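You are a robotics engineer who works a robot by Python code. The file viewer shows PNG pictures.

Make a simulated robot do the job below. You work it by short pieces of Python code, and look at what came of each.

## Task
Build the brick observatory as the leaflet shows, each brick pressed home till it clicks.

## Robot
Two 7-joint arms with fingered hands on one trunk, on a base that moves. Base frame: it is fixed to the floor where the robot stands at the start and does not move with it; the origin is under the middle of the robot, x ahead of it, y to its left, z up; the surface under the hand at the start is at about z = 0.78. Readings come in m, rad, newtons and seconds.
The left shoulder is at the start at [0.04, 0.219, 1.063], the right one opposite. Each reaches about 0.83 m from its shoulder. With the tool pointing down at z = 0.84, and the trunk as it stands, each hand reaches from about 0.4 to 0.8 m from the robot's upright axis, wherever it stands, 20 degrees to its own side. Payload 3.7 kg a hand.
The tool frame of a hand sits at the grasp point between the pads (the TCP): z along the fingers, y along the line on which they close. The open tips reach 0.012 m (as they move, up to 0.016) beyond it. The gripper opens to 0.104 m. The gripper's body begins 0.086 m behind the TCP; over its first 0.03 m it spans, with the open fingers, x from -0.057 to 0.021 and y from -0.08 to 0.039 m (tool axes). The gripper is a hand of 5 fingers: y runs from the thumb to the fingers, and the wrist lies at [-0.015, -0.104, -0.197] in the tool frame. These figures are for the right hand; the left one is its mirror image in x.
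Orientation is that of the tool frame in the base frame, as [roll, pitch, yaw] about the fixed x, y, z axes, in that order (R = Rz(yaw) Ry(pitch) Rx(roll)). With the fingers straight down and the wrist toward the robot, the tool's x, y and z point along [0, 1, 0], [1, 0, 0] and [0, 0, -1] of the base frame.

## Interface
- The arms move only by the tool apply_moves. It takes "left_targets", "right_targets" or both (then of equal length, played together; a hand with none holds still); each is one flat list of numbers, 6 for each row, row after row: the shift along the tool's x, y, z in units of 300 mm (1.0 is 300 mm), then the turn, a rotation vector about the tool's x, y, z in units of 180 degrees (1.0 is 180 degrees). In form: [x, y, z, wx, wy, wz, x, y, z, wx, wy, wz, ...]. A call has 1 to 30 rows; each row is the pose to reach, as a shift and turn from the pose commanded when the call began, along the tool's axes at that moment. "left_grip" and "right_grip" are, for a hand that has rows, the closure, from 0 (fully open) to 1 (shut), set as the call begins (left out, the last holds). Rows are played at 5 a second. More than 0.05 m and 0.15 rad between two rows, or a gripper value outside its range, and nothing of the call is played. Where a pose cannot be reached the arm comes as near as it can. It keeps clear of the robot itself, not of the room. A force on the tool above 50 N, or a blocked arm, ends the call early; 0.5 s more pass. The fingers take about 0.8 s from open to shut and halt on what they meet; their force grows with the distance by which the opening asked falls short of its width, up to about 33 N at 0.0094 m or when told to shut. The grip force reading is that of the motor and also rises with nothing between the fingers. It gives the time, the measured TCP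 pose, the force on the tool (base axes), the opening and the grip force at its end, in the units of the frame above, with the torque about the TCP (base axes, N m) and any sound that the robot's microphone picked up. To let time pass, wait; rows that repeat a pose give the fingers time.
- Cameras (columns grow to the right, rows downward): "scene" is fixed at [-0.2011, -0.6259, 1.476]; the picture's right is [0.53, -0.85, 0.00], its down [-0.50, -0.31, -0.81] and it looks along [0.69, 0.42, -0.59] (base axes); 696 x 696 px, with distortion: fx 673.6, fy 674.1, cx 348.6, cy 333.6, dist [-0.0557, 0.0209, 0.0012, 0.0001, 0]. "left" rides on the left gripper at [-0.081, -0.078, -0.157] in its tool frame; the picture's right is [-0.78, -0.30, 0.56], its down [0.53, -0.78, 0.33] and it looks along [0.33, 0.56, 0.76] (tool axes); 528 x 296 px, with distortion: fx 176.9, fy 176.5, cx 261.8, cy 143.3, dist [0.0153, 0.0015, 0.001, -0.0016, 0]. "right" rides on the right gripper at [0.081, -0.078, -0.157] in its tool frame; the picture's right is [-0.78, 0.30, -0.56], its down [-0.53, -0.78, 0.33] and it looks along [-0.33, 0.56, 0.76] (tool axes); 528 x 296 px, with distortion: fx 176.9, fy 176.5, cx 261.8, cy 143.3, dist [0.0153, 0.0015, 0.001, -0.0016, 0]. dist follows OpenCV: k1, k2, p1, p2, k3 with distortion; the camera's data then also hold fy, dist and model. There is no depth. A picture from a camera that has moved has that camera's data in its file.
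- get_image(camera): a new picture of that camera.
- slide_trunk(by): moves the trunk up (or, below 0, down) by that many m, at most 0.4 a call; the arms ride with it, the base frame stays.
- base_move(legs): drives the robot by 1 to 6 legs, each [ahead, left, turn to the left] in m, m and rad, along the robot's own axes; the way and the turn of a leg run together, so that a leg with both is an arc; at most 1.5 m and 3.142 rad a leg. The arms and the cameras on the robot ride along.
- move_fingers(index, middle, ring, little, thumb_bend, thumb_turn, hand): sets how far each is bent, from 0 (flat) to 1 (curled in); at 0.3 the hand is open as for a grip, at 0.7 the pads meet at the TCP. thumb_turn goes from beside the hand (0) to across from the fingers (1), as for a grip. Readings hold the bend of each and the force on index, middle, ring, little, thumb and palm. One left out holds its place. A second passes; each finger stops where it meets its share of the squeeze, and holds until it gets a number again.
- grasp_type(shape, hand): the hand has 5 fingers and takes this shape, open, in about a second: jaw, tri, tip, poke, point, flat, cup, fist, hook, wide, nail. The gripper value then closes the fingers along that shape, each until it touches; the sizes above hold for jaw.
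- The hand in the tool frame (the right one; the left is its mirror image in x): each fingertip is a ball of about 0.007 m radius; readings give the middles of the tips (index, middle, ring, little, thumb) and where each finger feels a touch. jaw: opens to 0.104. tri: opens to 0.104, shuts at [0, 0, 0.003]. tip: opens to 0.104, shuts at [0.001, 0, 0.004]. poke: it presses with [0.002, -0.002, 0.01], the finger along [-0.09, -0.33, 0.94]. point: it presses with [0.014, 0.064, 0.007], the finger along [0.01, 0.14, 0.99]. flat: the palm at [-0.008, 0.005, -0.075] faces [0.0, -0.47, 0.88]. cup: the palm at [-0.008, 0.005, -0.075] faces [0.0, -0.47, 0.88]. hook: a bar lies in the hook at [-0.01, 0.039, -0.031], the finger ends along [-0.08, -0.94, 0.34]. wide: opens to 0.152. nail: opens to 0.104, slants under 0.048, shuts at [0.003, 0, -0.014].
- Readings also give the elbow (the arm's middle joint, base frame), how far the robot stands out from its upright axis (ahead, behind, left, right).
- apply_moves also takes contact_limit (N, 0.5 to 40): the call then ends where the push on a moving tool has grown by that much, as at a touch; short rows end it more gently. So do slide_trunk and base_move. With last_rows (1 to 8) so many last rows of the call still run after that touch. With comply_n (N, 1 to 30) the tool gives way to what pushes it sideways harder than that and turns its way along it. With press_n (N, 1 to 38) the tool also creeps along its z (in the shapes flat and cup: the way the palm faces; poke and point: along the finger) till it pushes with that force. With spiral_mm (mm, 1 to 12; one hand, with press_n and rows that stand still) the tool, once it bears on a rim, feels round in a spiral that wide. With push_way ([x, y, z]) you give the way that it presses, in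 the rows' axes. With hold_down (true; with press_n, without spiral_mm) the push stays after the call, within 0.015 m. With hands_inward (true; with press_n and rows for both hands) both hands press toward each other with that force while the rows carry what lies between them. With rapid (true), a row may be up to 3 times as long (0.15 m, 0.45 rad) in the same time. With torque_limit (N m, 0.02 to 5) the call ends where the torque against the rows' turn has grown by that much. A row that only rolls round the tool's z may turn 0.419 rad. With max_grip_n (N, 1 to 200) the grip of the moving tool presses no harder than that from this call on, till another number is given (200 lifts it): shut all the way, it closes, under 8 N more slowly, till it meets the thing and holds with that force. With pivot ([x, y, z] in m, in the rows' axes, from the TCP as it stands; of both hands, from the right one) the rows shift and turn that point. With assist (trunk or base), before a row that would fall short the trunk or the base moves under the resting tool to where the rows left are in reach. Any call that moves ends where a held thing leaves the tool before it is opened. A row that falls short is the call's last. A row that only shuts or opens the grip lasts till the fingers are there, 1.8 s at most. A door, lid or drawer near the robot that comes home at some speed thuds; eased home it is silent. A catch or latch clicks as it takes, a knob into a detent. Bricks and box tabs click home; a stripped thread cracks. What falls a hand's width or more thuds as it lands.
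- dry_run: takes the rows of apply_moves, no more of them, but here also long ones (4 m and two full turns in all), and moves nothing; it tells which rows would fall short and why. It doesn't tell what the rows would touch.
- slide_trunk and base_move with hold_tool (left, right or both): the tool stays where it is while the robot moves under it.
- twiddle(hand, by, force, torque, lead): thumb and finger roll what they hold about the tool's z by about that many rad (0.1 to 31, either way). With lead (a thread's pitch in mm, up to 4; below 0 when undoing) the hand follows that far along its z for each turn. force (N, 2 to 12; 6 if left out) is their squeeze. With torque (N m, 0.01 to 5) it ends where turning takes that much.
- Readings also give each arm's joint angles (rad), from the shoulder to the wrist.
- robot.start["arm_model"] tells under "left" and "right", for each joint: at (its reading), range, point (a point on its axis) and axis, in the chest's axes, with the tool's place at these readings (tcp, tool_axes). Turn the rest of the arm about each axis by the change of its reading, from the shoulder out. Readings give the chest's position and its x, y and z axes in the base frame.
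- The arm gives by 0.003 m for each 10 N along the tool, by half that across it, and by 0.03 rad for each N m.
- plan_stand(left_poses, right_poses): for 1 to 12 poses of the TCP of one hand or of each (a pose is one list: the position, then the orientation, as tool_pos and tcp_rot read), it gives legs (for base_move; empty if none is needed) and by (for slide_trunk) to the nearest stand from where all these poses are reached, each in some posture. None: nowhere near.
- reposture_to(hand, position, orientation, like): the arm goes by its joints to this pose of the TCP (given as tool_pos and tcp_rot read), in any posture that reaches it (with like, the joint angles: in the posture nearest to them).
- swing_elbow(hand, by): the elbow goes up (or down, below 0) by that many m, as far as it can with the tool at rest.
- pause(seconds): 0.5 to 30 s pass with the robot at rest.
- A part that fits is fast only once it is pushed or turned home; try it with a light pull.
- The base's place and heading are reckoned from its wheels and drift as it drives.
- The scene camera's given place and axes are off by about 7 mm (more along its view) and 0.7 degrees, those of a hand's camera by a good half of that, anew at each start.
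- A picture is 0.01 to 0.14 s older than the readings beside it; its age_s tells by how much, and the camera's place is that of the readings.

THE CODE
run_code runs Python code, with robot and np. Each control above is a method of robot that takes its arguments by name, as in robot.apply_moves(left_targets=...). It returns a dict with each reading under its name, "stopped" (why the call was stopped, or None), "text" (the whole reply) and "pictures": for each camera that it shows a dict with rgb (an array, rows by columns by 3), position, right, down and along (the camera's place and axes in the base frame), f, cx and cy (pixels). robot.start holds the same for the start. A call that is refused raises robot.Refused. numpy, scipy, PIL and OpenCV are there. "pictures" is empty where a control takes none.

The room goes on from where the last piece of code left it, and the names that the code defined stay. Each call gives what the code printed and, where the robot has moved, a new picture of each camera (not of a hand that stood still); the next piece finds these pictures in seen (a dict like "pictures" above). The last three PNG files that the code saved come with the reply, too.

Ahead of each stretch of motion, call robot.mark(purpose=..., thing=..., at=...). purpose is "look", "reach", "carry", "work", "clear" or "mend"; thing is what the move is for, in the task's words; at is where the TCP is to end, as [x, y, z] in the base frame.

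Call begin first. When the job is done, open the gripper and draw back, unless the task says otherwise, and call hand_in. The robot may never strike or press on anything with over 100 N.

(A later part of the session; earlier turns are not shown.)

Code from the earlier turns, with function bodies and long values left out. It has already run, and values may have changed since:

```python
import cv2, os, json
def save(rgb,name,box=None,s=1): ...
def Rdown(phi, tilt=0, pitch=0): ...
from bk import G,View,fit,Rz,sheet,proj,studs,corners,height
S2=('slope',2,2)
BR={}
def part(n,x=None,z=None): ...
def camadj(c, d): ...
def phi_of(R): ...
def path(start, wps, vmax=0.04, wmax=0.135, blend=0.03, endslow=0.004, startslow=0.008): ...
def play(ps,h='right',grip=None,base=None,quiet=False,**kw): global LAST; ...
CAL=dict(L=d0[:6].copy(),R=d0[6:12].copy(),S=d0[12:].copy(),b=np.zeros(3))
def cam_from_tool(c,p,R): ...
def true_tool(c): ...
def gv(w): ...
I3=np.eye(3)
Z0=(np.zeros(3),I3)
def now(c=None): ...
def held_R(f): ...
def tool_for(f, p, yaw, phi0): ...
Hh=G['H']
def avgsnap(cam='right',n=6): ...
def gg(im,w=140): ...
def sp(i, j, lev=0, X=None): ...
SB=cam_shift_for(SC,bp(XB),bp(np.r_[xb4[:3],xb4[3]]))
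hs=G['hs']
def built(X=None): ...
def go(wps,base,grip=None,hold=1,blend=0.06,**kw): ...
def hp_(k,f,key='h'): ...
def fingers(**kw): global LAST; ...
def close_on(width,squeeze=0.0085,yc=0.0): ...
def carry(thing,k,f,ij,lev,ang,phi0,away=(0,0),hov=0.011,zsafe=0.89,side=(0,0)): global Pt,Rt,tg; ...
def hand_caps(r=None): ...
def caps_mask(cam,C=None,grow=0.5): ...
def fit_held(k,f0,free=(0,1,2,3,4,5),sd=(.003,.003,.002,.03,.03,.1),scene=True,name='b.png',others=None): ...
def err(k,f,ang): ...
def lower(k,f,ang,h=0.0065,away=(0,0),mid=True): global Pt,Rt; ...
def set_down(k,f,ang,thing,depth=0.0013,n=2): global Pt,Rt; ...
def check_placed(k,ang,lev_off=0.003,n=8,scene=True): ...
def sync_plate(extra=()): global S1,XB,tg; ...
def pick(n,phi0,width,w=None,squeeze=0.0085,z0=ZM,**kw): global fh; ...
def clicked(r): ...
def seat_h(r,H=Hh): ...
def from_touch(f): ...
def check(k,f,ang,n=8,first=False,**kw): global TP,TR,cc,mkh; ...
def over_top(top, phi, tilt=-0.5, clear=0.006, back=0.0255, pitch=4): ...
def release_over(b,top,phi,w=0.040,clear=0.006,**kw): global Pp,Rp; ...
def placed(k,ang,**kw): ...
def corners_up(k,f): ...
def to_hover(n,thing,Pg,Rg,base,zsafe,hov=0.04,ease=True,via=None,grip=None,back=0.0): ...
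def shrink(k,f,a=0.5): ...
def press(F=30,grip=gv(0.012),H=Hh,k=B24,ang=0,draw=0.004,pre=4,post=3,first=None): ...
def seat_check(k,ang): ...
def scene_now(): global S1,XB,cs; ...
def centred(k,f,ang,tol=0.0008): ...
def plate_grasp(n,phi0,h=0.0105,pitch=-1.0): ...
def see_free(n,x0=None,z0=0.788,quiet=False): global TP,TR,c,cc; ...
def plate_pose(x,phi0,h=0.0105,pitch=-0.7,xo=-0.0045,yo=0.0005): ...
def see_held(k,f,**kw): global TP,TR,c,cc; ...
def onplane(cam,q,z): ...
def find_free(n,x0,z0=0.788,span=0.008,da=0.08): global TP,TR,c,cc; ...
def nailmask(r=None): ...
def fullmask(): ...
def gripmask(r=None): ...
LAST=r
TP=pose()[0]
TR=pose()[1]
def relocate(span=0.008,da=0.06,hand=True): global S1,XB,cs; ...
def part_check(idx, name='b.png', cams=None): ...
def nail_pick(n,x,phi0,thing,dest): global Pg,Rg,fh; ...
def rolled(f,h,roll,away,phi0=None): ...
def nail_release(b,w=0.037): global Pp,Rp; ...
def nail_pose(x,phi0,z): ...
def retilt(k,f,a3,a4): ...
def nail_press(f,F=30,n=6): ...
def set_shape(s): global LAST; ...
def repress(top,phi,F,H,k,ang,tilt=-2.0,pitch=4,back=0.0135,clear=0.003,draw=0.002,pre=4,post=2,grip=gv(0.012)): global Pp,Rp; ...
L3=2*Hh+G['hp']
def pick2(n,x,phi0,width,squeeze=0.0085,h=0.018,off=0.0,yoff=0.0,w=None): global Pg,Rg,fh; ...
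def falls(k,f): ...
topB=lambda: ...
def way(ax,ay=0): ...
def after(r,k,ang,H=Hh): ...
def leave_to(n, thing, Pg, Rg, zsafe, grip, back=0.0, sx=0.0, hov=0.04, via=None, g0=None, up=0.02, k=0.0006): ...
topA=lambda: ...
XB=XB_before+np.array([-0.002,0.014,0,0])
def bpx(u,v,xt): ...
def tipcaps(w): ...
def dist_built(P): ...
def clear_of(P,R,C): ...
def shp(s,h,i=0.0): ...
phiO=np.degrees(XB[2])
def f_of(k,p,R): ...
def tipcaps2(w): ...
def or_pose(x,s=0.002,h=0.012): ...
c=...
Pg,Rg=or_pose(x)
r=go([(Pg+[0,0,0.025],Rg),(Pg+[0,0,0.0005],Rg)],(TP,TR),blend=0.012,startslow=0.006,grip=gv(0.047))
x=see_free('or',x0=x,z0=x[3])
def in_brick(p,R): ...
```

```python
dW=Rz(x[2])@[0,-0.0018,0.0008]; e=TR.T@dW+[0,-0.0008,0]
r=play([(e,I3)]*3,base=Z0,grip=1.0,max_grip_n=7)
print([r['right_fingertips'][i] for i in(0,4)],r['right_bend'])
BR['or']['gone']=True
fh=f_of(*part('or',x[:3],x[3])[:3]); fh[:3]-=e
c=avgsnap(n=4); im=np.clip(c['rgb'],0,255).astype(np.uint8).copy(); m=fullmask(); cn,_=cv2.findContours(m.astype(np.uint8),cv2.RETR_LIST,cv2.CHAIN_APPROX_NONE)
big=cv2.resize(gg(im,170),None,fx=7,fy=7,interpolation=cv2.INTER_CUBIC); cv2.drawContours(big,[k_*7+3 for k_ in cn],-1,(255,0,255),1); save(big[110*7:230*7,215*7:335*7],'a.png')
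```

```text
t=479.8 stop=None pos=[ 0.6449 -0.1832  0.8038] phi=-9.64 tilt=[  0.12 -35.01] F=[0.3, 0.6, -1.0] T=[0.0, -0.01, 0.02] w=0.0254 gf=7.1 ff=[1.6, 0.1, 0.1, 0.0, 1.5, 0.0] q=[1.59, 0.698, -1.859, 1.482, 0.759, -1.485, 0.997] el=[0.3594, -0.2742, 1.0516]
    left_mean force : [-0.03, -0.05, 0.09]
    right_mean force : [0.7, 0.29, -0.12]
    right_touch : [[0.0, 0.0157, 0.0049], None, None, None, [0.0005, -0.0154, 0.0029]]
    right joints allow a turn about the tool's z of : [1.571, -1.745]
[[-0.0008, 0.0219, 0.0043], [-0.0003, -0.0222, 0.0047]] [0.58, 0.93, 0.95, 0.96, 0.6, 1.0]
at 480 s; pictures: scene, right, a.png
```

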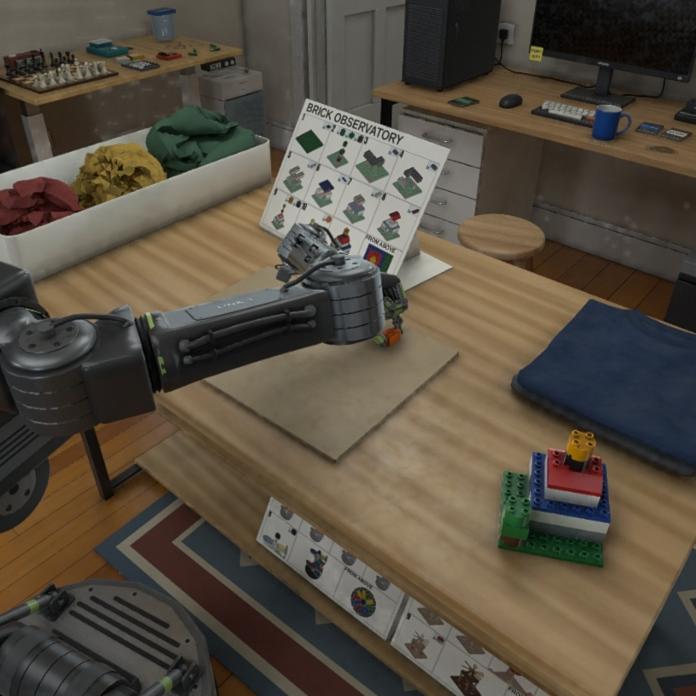

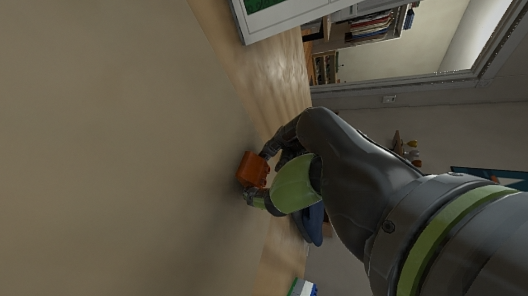

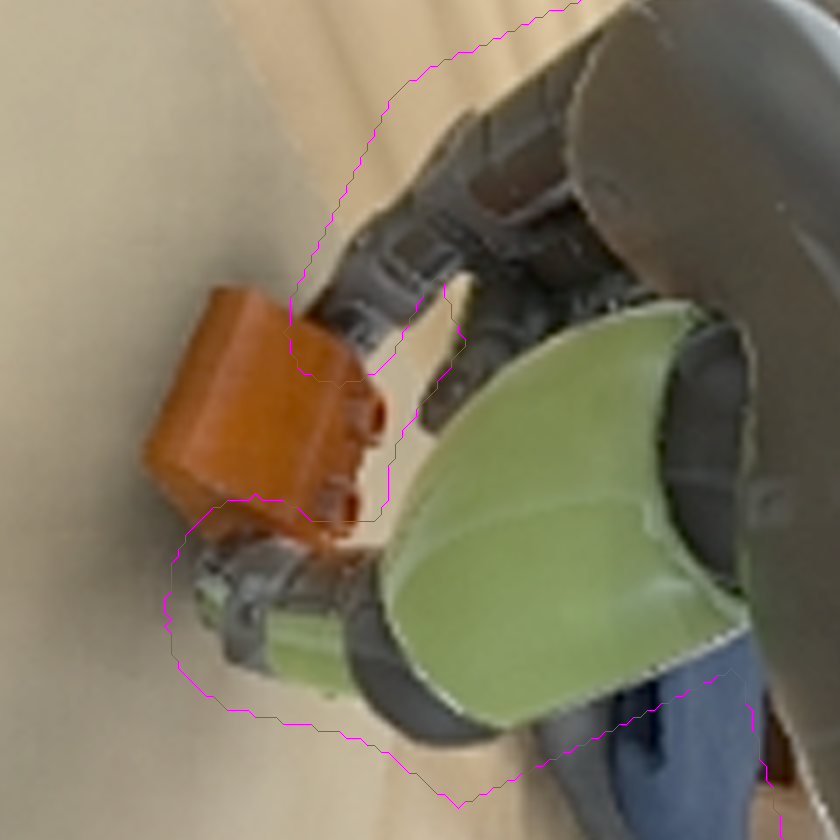

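```python
c=avgsnap(n=6); Pn,Rn=now(c); cc=camadj(cam_from_tool(c,Pn,Rn),CAL['R']); cc['sig']=0.5; TP,TR=true_tool(cc)
f0=fh.copy(); f0[1]=0.0; f0[0]+=0.0; print('start',f0.round(4))
f=fit_held(S2,f0,scene=False,others=[],sd=(.006,.0009,.009,.04,.09,.06))
k_,p_,R_,_=hp_(S2,f); print('world',p_,'lean',np.degrees(R_[:2,2]).round(1),'yaw',np.degrees(np.arctan2(R_[1,0],R_[0,0])).round(1),'tips in brick',in_brick(p_,R_))
tg=sp(2.5,0.5,0); Pt,Rt=tool_for(f,tg,XB[2],phiO); Rw=Rt@held_R(f); print('falls',(-Rz(XB[2]).T@(Rw@[0,-1,0]))[:2].round(2),'ang',np.degrees(np.arctan2(Rw[1,0],Rw[0,0])-XB[2]).round(1),phi_of(Rt))
print(clear_of(Pt+[0,0,0.002],Rt,tipcaps2(0.030)))
```

```text
start [ 0.011   0.      0.0099 -0.0024  0.6117 -1.5716]
held [11.2 -0.3 11.3] [ 0.004  0.631 -1.578] sd [0.2 0.2 0.3 5.  7.8 6.7] cost 0.394 [1217]
world [ 0.6456 -0.1802  0.788 ] lean [ 0.1 -1.2] yaw 170.7 tips in brick [[-22.1, 5.7, 12.8], [22.0, 5.3, 12.0]]
falls [ 0. -1.] ang -180.0 18.68525836092929
{'thumb': (np.float64(4.9), 'gsq'), 'index': (np.float64(4.2), 'gA'), 'middle': (np.float64(14.8), 'p1'), 'ring': (np.float64(9.7), 'p1'), 'little': (np.float64(9.6), 'r2'), 'palm0': (np.float64(58.9), 'ground'), 'palm-34': (np.float64(44.7), 'r2'), 'cam': (np.float64(123.5), 'ground')}
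at 480 s; pictures: b.png
```

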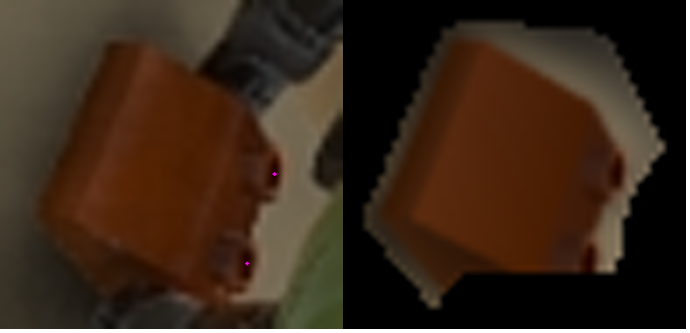

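```python
AO=np.pi; f=retilt(S2,f,0.002,0.625); f[1]=-0.0002
Pt,Rt=tool_for(f,tg,XB[2],phiO); fr_=Rz(XB[2])@np.array([0,1.,0])
w=[(TP+[0,0,0.06],TR),(Pt+0.07*fr_+[0,0,0.06],Rt),(Pt+0.008*fr_+[0,0,0.013],Rt)]
ps=path((TP,TR),w,blend=0.05,startslow=0.005)
mn=[min((v[0],k_,v[1]) for k_,v in clear_of(P_,R_,tipcaps2(0.030)).items()) for P_,R_ in ps[-6:]]; print(mn)
if min(m_[0] for m_ in mn)>4:
    robot.mark(purpose='carry',thing='orange slope',at=Pt.tolist())
    r=go(w,(TP,TR),blend=0.05,startslow=0.005)
    if r is not None and not r['stopped']:
        print([r['right_fingertips'][i] for i in(0,4)])
        f=check(S2,f,AO,sd=(.004,.0009,.006,.04,.3,.06)); _,p_,R_,_=hp_(S2,f); print(in_brick(p_,R_))
```

```text
[(np.float64(82.9), 'thumb', 'gsq'), (np.float64(51.0), 'thumb', 'ground'), (np.float64(28.0), 'thumb', 'gsq'), (np.float64(17.7), 'thumb', 'gsq'), (np.float64(12.4), 'thumb', 'gsq'), (np.float64(10.1), 'thumb', 'gsq')]
16 rows
t=484.0 stop=None pos=[ 0.4266 -0.4919  0.813 ] phi=18.35 tilt=[ -0.39 -35.64] F=[-0.1, 0.0, 0.2] T=[-0.03, 0.0, 0.0] w=0.0282 gf=7.4 ff=[6.2, 0.1, 0.0, 0.0, 6.1, 0.0] q=[1.728, 2.011, -1.901, 1.911, 0.974, -0.632, -0.246] el=[0.0057, -0.4134, 1.0283]
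    right_touch : [[-0.0002, 0.0155, 0.0032], None, None, None, [-0.0007, -0.0165, 0.0027]]
    right joints allow a turn about the tool's z of : [2.618, -3.142]
[[0.001, 0.0203, 0.0043], [0.0006, -0.0215, 0.0029]]
plate seen at [-0.34  0.08  0.15 -0.75] sd [0.04 0.06 0.03 0.03] n 7158 cost 0.348 tool [ 0.4269 -0.4917  0.8138] 18.27
scene: plate moved by [ 0.04  0.1  -0.08] cost 0.346 12371 total [ 10.4 -31.1   3.6]
held [12.  -0.8  9.8] [ 0.001  0.631 -1.565] sd [0.1 0.1 0.1 4.1 5.5 4. ] cost 0.171 [1220, 288]
error: i -1.20 j -10.27 height 11.63 mm, yaw -1.11 deg, lean [-0.2 -0.5]
[[-21.2, 5.5, 10.9], [20.6, 5.3, 12.3]]
at 484 s; pictures: scene, right, b.png
```

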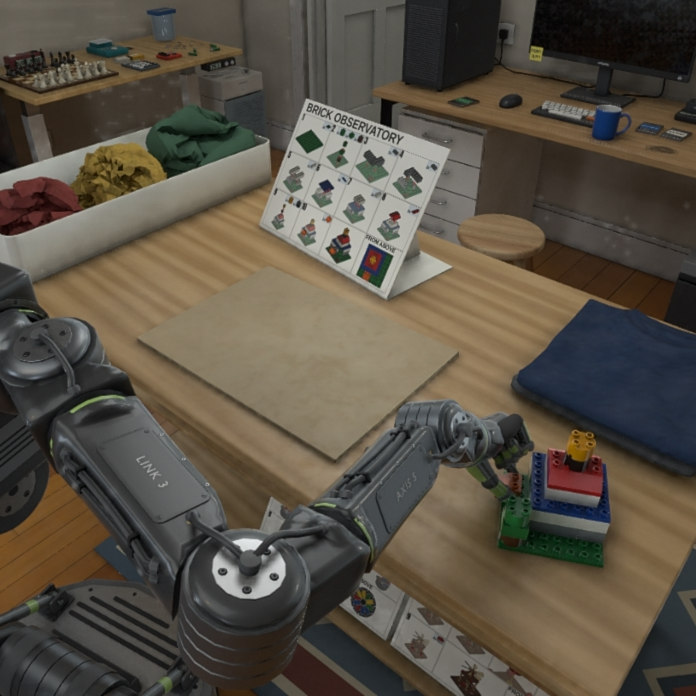

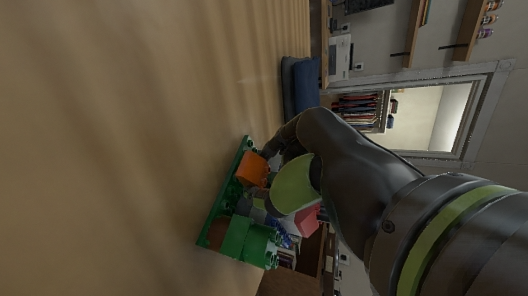

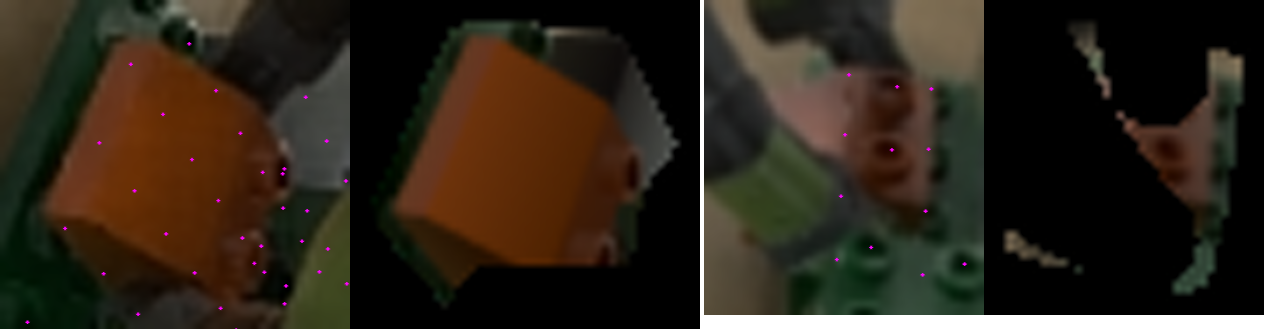

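```python
Pt,Rt=tool_for(f,tg,XB[2],phiO)
r=go([(Pt+0.001*fr_+[0,0,0.0075],Rt)],(TP,TR),blend=0.006,startslow=0.005,endslow=0.003)
f=check(S2,f,AO,sd=(.004,.0012,.006,.04,.3,.06)); _,p_,R_,_=hp_(S2,f); print(in_brick(p_,R_))
```

```text
2 rows
t=484.8 stop=None pos=[ 0.4277 -0.5028  0.8101] phi=19.93 tilt=[  0.03 -36.27] F=[0.7, -0.1, -0.5] T=[0.01, -0.04, 0.01] w=0.0281 gf=7.2 ff=[6.3, 0.0, 0.0, 0.0, 6.1, 0.0] q=[1.702, 2.002, -1.897, 1.868, 1.03, -0.585, -0.323] el=[0.0046, -0.4134, 1.0342]
    right_touch : [[0.0, 0.017, 0.0041], None, None, None, [-0.0007, -0.016, 0.0034]]
    right joints allow a turn about the tool's z of : [1.047, -3.142]
plate seen at [-1.23 -0.95 -0.23 -0.35] sd [0.04 0.05 0.03 0.03] n 7648 cost 0.371 tool [ 0.4291 -0.5011  0.8102] 20.16
scene: plate moved by [ 0.06 -0.09 -0.13] cost 0.326 11966 total [ 10.5 -31.2   3.5]
held [11.8 -1.5  9. ] [ 0.023  0.642 -1.598] sd [0.1 0.1 0.2 4.2 5.2 3.9] cost 0.104 [1210, 244]
error: i 0.78 j -0.77 height 8.75 mm, yaw 2.39 deg, lean [ 1.2 -0.1]
[[-21.4, 6.3, 10.7], [19.8, 6.4, 11.8]]
at 485 s; pictures: scene, right, b.png
```

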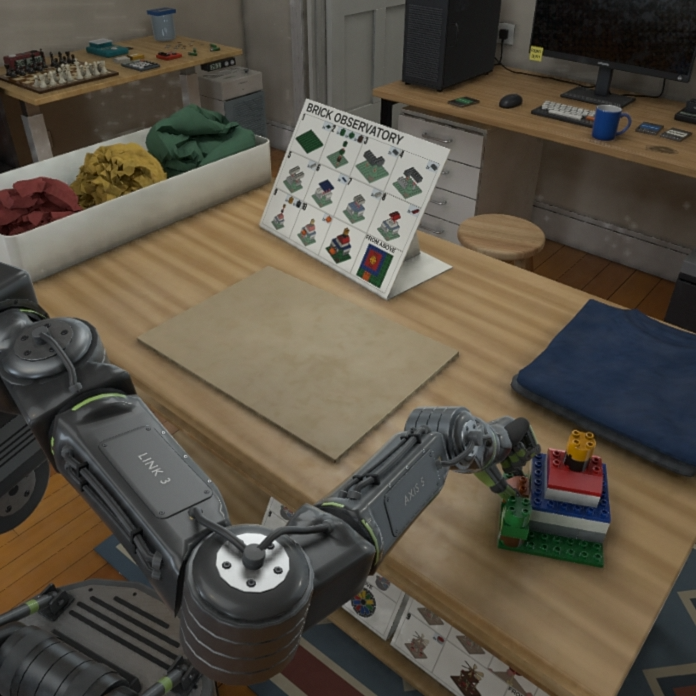

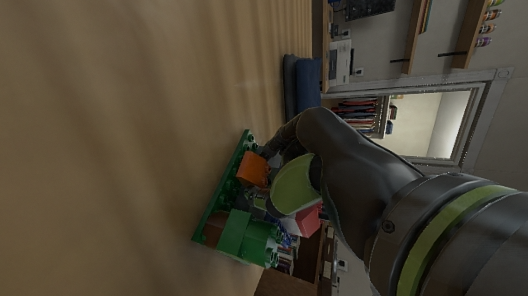

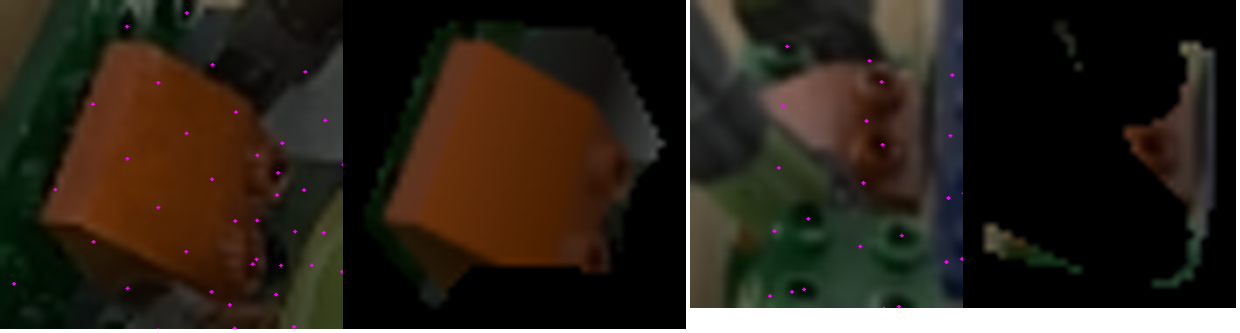

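```python
c=avgsnap(n=16); cc['rgb']=c['rgb']
v=View(cc,built()+[hp_(S2,f)],3,S=3,mask=fullmask()); save(gg(v.show(built()+[hp_(S2,f)],6),170),'a.png')
im=np.clip(c['rgb'],0,255).astype(np.uint8); big=cv2.resize(gg(im,200)[115:215,205:315],None,fx=10,fy=10,interpolation=cv2.INTER_CUBIC)
def dots(big,cam,X,x0,y0,S,col):
    for u in proj(cam,X): cv2.circle(big,(int((u[0]-x0+.5)*S),int((u[1]-y0+.5)*S)),3,col,-1)
dots(big,cc,np.array([sp(i,j,hs) for i in range(6) for j in(0,1)]),205,115,10,(255,0,255))
dots(big,cc,np.array([sp(i,-0.5,h) for i in(-0.5,1.5,3.5) for h in(0,-G['hb'])]+[sp(i,1.5,h) for i in(-0.5,1.5,3.5) for h in(0,Hh,2*Hh)]),205,115,10,(0,255,255))
_,p_,R_,_=hp_(S2,f); a_=G['p']; dots(big,cc,np.array([[sx*a_,y_,z_] for sx in(-1,1) for y_,z_ in((-a_,0),(-a_,G['lip']),(0,Hh),(a_,Hh),(a_,0))])@R_.T+p_,205,115,10,(255,255,0))
save(big,'b.png')
cs=avgsnap('scene',12); im=np.clip(cs['rgb'],0,255).astype(np.uint8); big=cv2.resize(gg(im,200)[455:525,485:555],None,fx=14,fy=14,interpolation=cv2.INTER_CUBIC)
dots(big,SB,np.array([[sx*a_,y_,z_] for sx in(-1,1) for y_,z_ in((-a_,G['lip']),(0,Hh),(a_,Hh))]+[[sx*a_/2,a_/2,Hh+hs] for sx in(-1,1)])@R_.T+p_,485,455,14,(255,255,0))
dots(big,SB,np.array([sp(i,j,hs) for i in range(2) for j in(0,1)]+[sp(i,j,3*Hh+hs) for i in(6,7) for j in(0,1)]+[sp(i,2,L3+hs) for i in range(6)]),485,455,14,(255,0,255))
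save(big,'c.png')
```

```text
at 485 s; pictures: a.png, b.png, c.png
```

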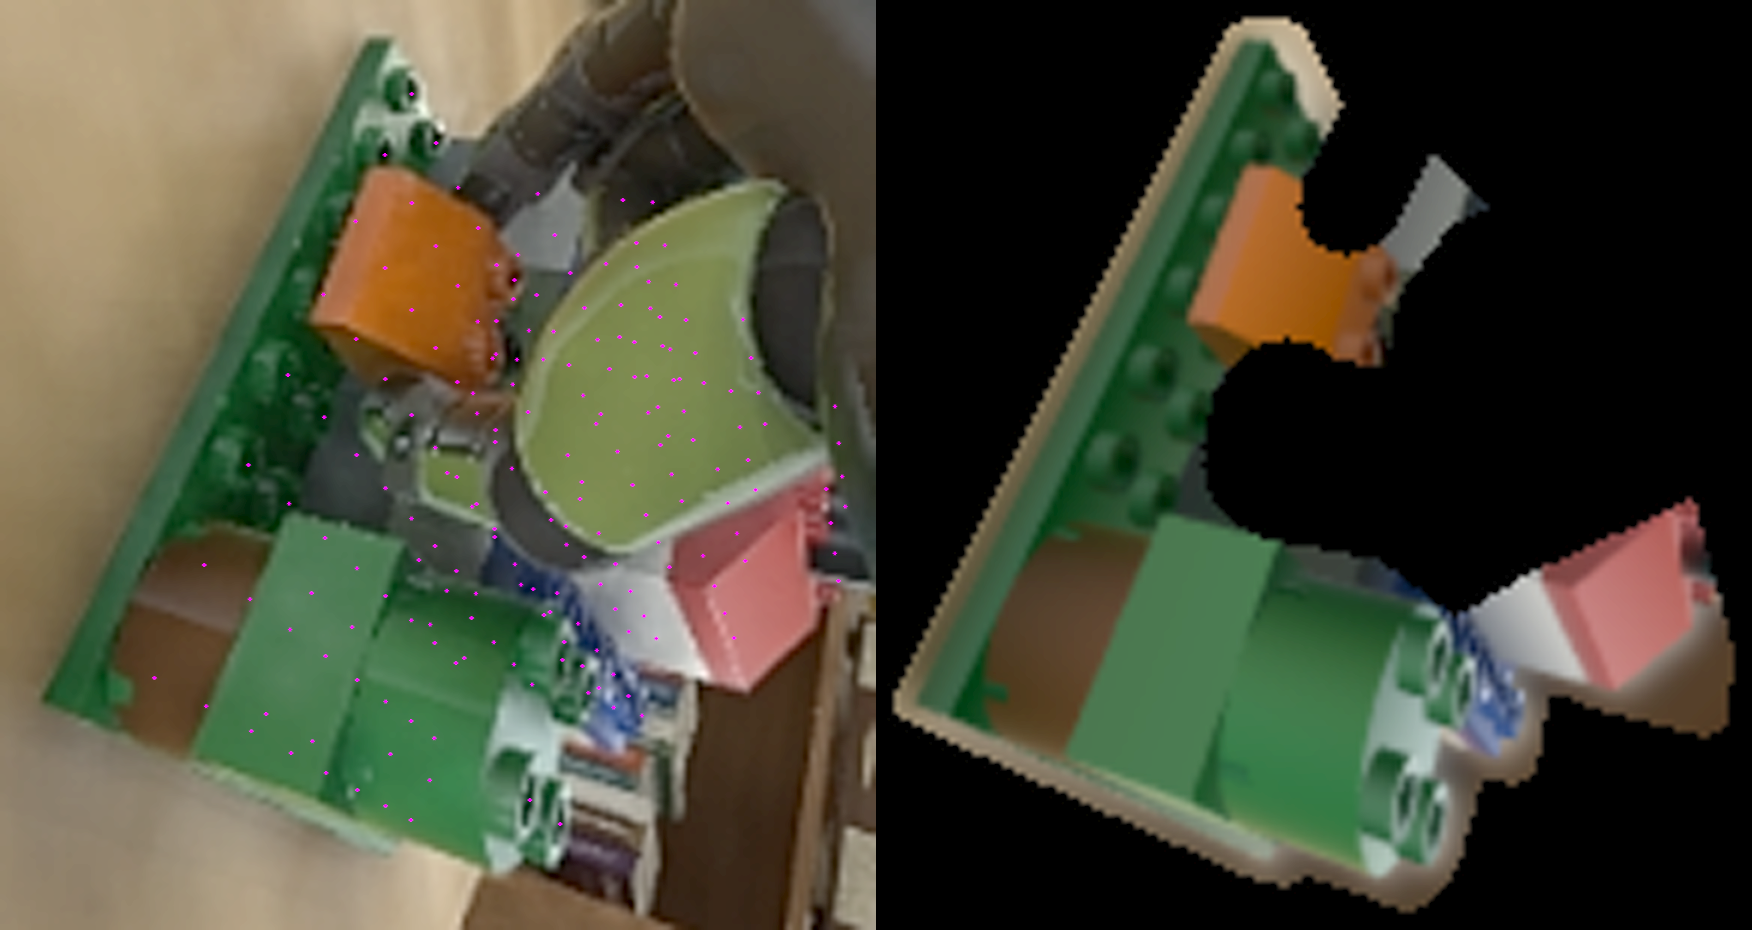

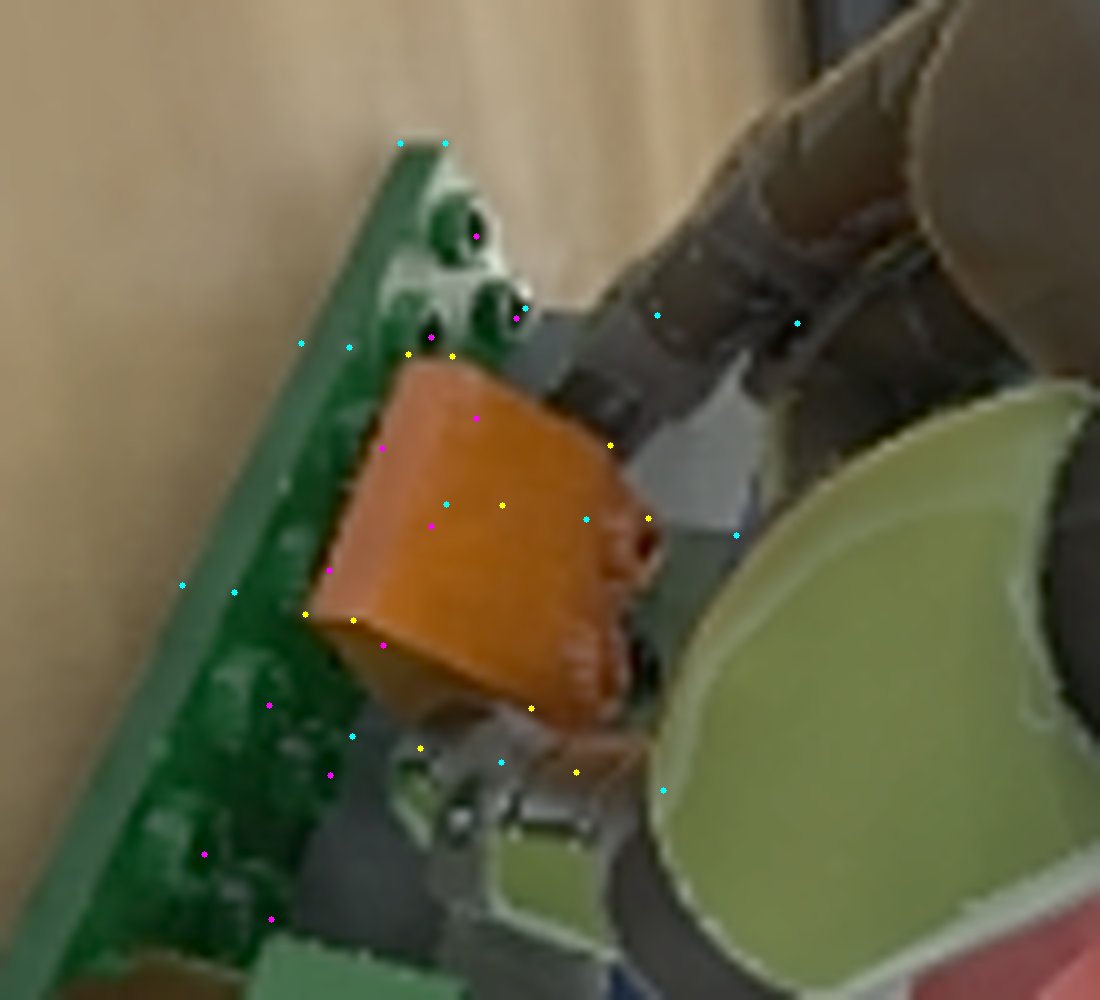

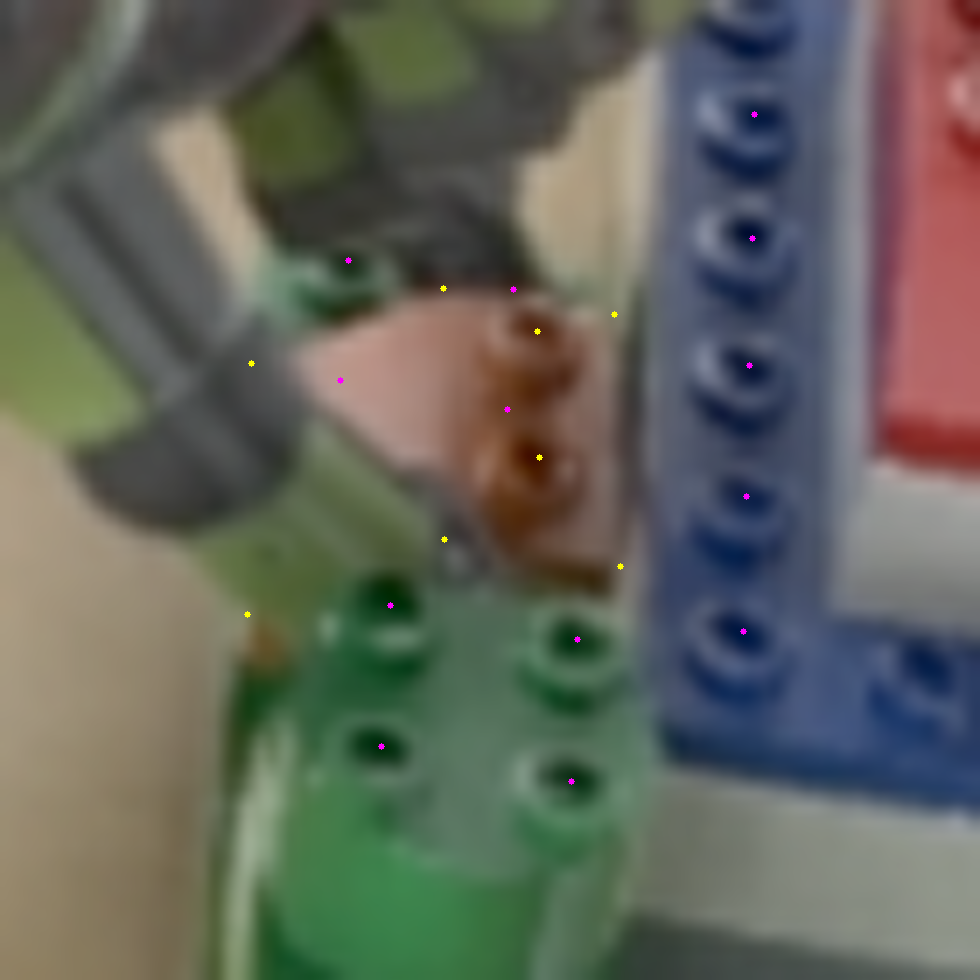

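```python
f=retilt(S2,f,0.015,0.638); f[5]=-1.592; err(S2,f,AO)
b=set_down(S2,f,AO,'orange slope',depth=0.0013)
f=check(S2,f,AO,sd=(.004,.0012,.006,.04,.3,.06)); _,p_,R_,_=hp_(S2,f); print(in_brick(p_,R_)); centred(S2,f,AO); corners_up(S2,f)
```

```text
error: i 0.65 j -0.70 height 8.75 mm, yaw 2.17 deg, lean [ 0.8 -0. ]
t=485.7 stop=None pos=[ 0.4282 -0.5018  0.8019] phi=17.89 tilt=[ -0.82 -36.73] F=[0.1, 1.1, 2.6] T=[-0.01, -0.02, 0.02] w=0.0281 gf=7.4 ff=[6.6, 0.1, 0.0, 0.1, 6.3, 0.1] q=[1.778, 2.004, -1.977, 1.871, 0.925, -0.592, -0.232] el=[0.0061, -0.4138, 1.026]
    right_touch : [[0.0, 0.0158, 0.0038], None, None, None, [-0.0013, -0.0166, 0.0019]]
    right joints allow a turn about the tool's z of : [1.222, -3.142]
plate seen at [-1.99 -0.8   0.38 -1.67] sd [0.04 0.05 0.03 0.03] n 7313 cost 0.354 tool [ 0.4299 -0.5016  0.8044] 17.48
scene: plate moved by [-0.07 -0.26  0.12] cost 0.331 11870 total [ 10.4 -31.5   3.6]
held [11.3 -1.2  8.9] [ 0.035  0.66  -1.594] sd [0.1 0.1 0.1 4.  4.7 3.7] cost 0.102 [1176, 291]
error: i -0.37 j 0.19 height 3.26 mm, yaw -0.63 deg, lean [ 1.3 -0.7]
[[-21.1, 5.6, 10.6], [20.2, 6.1, 11.3]]
worst corner off by 0.66 mm; height 3.26
bottom corners (di,dj,mm over seat) [(-1.0, -1.0, 3.3), (1.0, -1.0, 3.9), (1.0, 1.0, 3.2), (-1.0, 1.0, 2.7)]
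at 486 s; pictures: scene, right, b.png
```

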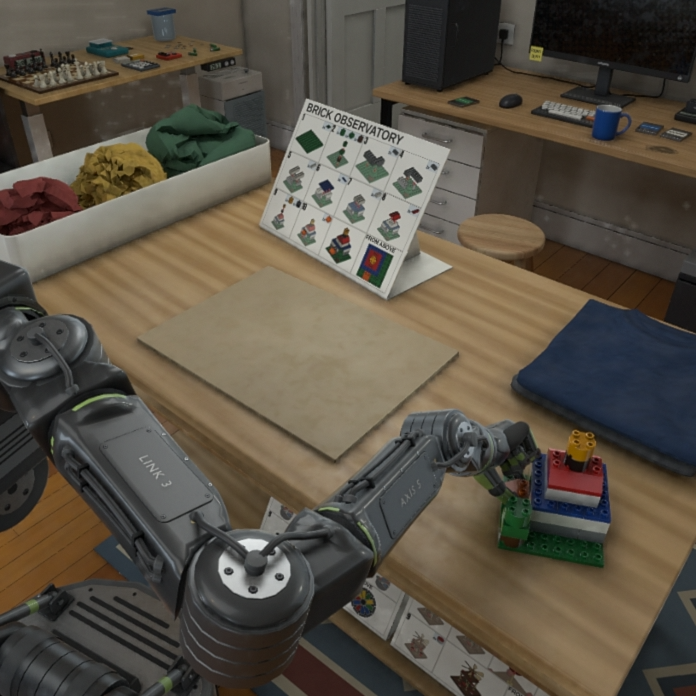

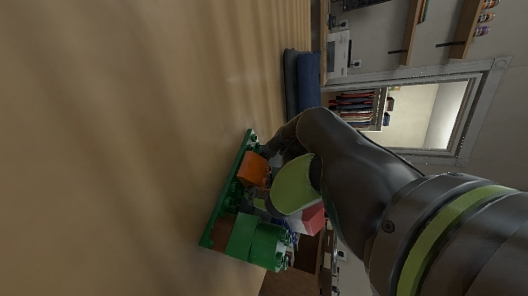

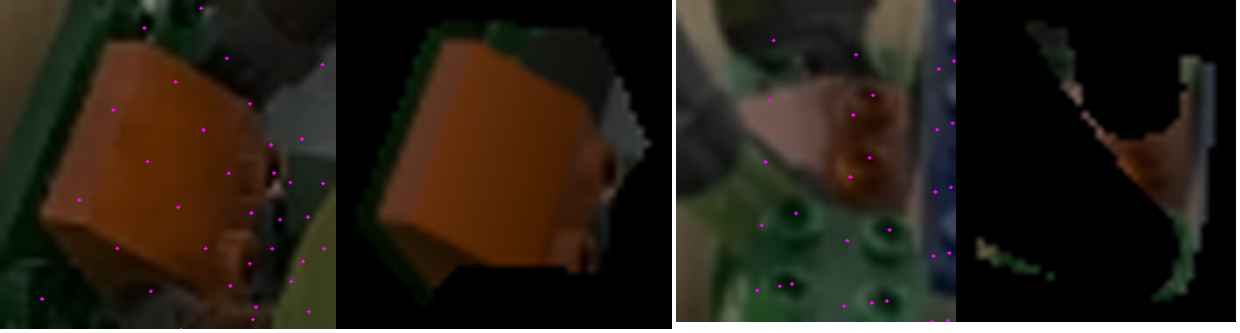

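```python
phiO=np.degrees(XB[2]); Rp=Rdown(phiO,tilt=-36,pitch=0.5); Pp=shp(0.006,0.038)-Rp@[0.0005,0,0.0035]
print(clear_of(Pp,Rp,tipcaps2(0.038)))
ps=[(b[0]+[0,0,0.002],b[1]),(b[0]+[0,0,0.004],b[1])]+path((b[0]+[0,0,0.004],b[1]),[(Pp,Rp)],blend=0.008,startslow=0.008,endslow=0.006)
r=play(ps,base=b,grip=gv(0.038),max_grip_n=200)
f=placed(S2,AO); corners_up(S2,f); centred(S2,f,AO); _,p_,R_,_=hp_(S2,f); print(in_brick(p_,R_))
```

```text
{'thumb': (np.float64(3.0), 'p1'), 'index': (np.float64(2.4), 'w6b'), 'middle': (np.float64(22.2), 'p1'), 'ring': (np.float64(16.2), 'r2'), 'little': (np.float64(12.6), 'r2'), 'palm0': (np.float64(69.1), 'r2'), 'palm-34': (np.float64(53.3), 'gold'), 'cam': (np.float64(129.8), 'ground')}
t=486.9 stop=None pos=[ 0.427  -0.5023  0.8281] phi=18.60 tilt=[  0.43 -35.98] F=[0.2, 0.5, 1.0] T=[0.0, 0.01, -0.05] w=0.0367 gf=0.1 ff=[0.0, 0.0, 0.0, 0.0, 0.0, 0.0] q=[1.731, 2.005, -1.855, 1.878, 1.056, -0.667, -0.339] el=[0.0051, -0.4136, 1.0323]
    right joints allow a turn about the tool's z of : [2.618, -3.142]
scene: plate moved by [-0.33 -0.74  0.24] cost 0.321 12051 total [ 10.1 -32.2   3.9]
plate seen at [-1.53  0.31  0.22 -0.8 ] sd [0.04 0.05 0.02 0.03] n 7599 cost 0.352 tool [ 0.4285 -0.5028  0.829 ] 18.38
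held [26.1  0.2 28.9] [ 0.003  0.685 -1.587] sd [0.1 0.1 0.2 4.1 5.5 3.4] cost 0.145 [1368, 479]
error: i -0.51 j -0.14 height 3.10 mm, yaw 0.09 deg, lean [ 1.5 -3. ]
press pose off by [ 0.1951  0.2353 -0.7   ] tips [[-0.0001, 0.0258, 0.0031], [-0.0079, -0.0034, -0.0514], [-0.0008, -0.027, 0.0036]]
bottom corners (di,dj,mm over seat) [(-1.0, -1.0, 3.9), (1.0, -1.0, 4.1), (1.0, 1.0, 2.3), (-1.0, 1.0, 2.1)]
worst corner off by 0.56 mm; height 3.1
[[-25.4, 4.3, 36.6], [27.4, 4.4, 36.6]]
at 487 s; pictures: scene, right, b.png
```

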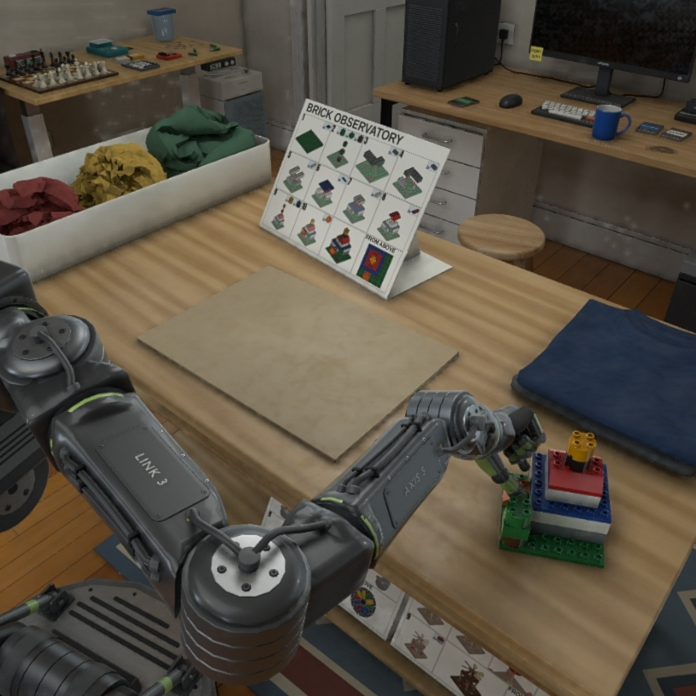

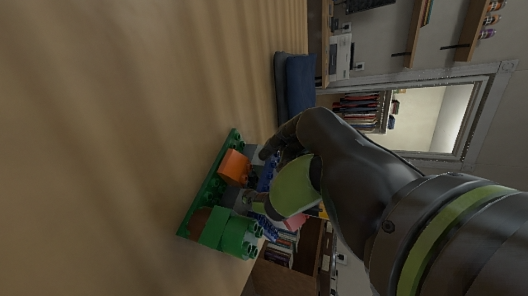

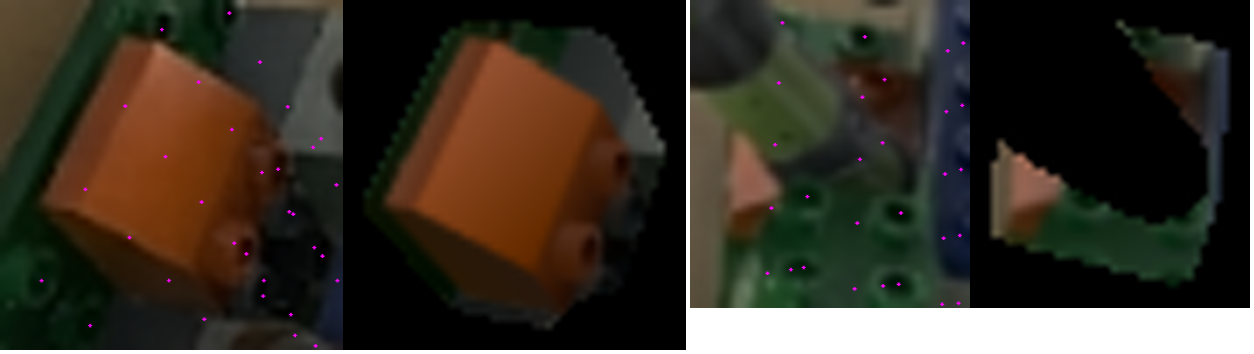

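```python
robot.mark(purpose='work',thing='orange slope',at=(Pp-[0,0,0.011]).tolist())
e=np.array([0,0.0006,0])+Rp.T@(fr_*0.0005)
r=play([(e,I3)]*7,base=Z0,press_n=12,grip=gv(0.003),push_way=way(0,0))
print(r['right_bend'])
if r.get('right_touch'): f=after(r,S2,AO)
else: f=seat_check(S2,AO)
_,p_,R_,_=hp_(S2,f); print(in_brick(tg,Rz(XB[2]+AO)))
```

```text
t=490.0 stop=None pos=[ 0.4293 -0.4986  0.819 ] phi=19.02 tilt=[  0.25 -36.38] F=[0.5, 0.4, 10.3] T=[-0.09, 0.07, -0.01] w=0.0018 gf=0.0 ff=[1.1, 0.0, 0.0, 0.1, 9.3, 0.0] q=[1.726, 1.997, -1.887, 1.876, 1.016, -0.634, -0.304] el=[0.0083, -0.4116, 1.0314]
    left_mean force : [-0.12, 0.15, 0.0]
    right_mean force : [0.35, 1.08, 8.9]
    right_touch : [[0.0021, 0.0075, 0.0104], None, None, None, [0.0004, -0.0134, 0.0121]]
    right joints allow a turn about the tool's z of : [2.618, -3.142]
[0.66, 0.93, 0.95, 0.96, 0.69, 1.0]
click False F on hand in tool [  0.2   0.6 -10.3] tips [[0.0011, 0.01, 0.0046], [-0.0081, -0.0032, -0.0475], [-0.0021, -0.0107, 0.0032]]
plate seen at [-1.4  -0.87  0.11 -1.48] sd [0.04 0.05 0.03 0.03] n 7415 cost 0.335 tool [ 0.4305 -0.499   0.8212] 18.82
touch over seat [np.float64(1.2), np.float64(1.0)] touch (i,j) mm from centre [[-11.0, 5.6], [9.9, 7.8]]
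scene: plate moved by [-0.03  0.04  0.03] cost 0.324 12026 total [ 10.  -32.2   3.9]
plate seen at [-1.37 -1.1   0.03 -1.53] sd [0.04 0.05 0.03 0.03] n 7668 cost 0.338 tool [ 0.4303 -0.4988  0.8213] 18.9
held [20.6 -2.8 26.2] [-0.027  0.686 -1.571] sd [0.1 0.1 0.2 4.4 7.4 3.4] cost 0.156 [990, 679]
error: i -0.59 j -0.26 height 0.73 mm, yaw 0.15 deg, lean [-0.2 -3.1]
bottom corners (di,dj,mm over seat) [(-1.0, -1.0, 1.8), (1.0, -1.0, 1.2), (1.0, 1.0, -0.4), (-1.0, 1.0, 0.3)]
[[-13.5, 2.7, 29.6], [7.2, 4.4, 32.8]]
at 490 s; pictures: scene, right, b.png
```

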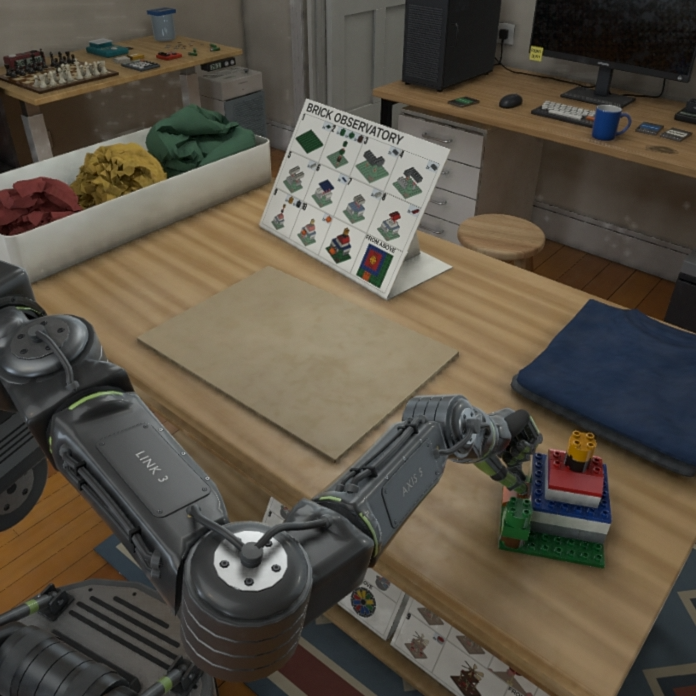

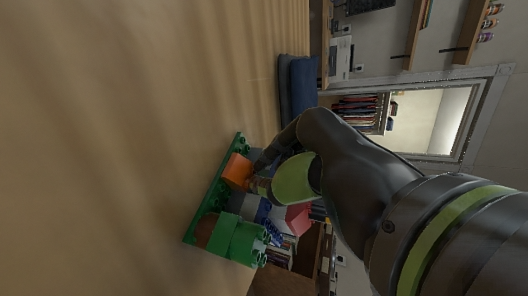

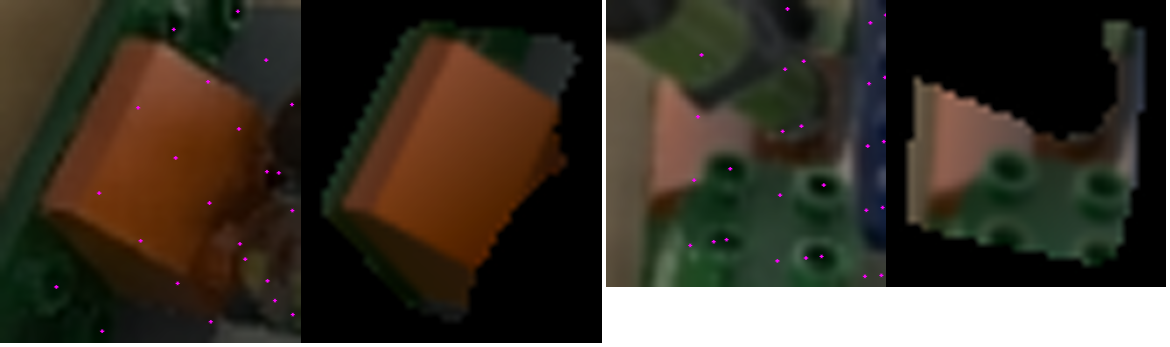

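```python
r=play([(np.zeros(3),I3)]*6,base=Z0,press_n=26,push_way=way(6,4))
print(r['right_bend'],r.get('heard'))
f=after(r,S2,AO); print(in_brick(tg,Rz(XB[2]+AO)))
```

```text
t=491.7 stop=None pos=[ 0.4319 -0.4954  0.8165] phi=19.19 tilt=[ -0.64 -37.07] F=[1.4, -0.4, 24.5] T=[0.0, -0.21, 0.0] w=0.0029 gf=0.0 ff=[25.1, 0.0, 0.0, 0.0, 3.6, 0.1] q=[1.731, 1.991, -1.915, 1.876, 0.972, -0.599, -0.265] el=[0.0065, -0.414, 1.0329]
    left_mean force : [0.09, -0.08, 0.05]
    right_mean force : [1.21, 0.89, 20.52]
    right_touch : [[0.0034, 0.0059, 0.0119], None, None, None, [0.0006, -0.0054, 0.0072]]
    right joints allow a turn about the tool's z of : [1.047, -3.142]
    heard : click
[0.71, 0.95, 0.98, 0.99, 0.69, 1.0] click
click True F on hand in tool [ -0.8   1.2 -24.5] tips [[0.0029, 0.0047, 0.0036], [-0.0075, -0.0034, -0.0502], [-0.0024, -0.0065, 0.0023]]
plate seen at [-2.21  0.28 -0.05 -1.32] sd [0.03 0.05 0.03 0.03] n 8219 cost 0.349 tool [ 0.4346 -0.4962  0.8179] 19.24
touch over seat [np.float64(-3.9), np.float64(1.4)] touch (i,j) mm from centre [[-14.5, 4.2], [-3.1, 3.6]]
scene: plate moved by [-0.04 -0.01  0.  ] cost 0.327 12091 total [ 10.  -32.2   3.9]
plate seen at [-2.08  0.16 -0.02 -1.4 ] sd [0.04 0.05 0.03 0.03] n 8454 cost 0.358 tool [ 0.4345 -0.4961  0.818 ] 19.21
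held [18.3 -8.3 24.2] [ 0.011  0.666 -1.587] sd [0.1 0.1 0.1 5.  7.8 3.8] cost 0.182 [885, 778]
error: i -0.46 j -0.41 height 0.29 mm, yaw 0.73 deg, lean [ 0.2 -1.1]
bottom corners (di,dj,mm over seat) [(-1.0, -1.0, 0.6), (1.0, -1.0, 0.5), (1.0, 1.0, -0.0), (-1.0, 1.0, 0.0)]
[[-13.2, -0.5, 26.2], [-1.9, 2.9, 30.3]]
at 492 s; pictures: scene, right, b.png
```

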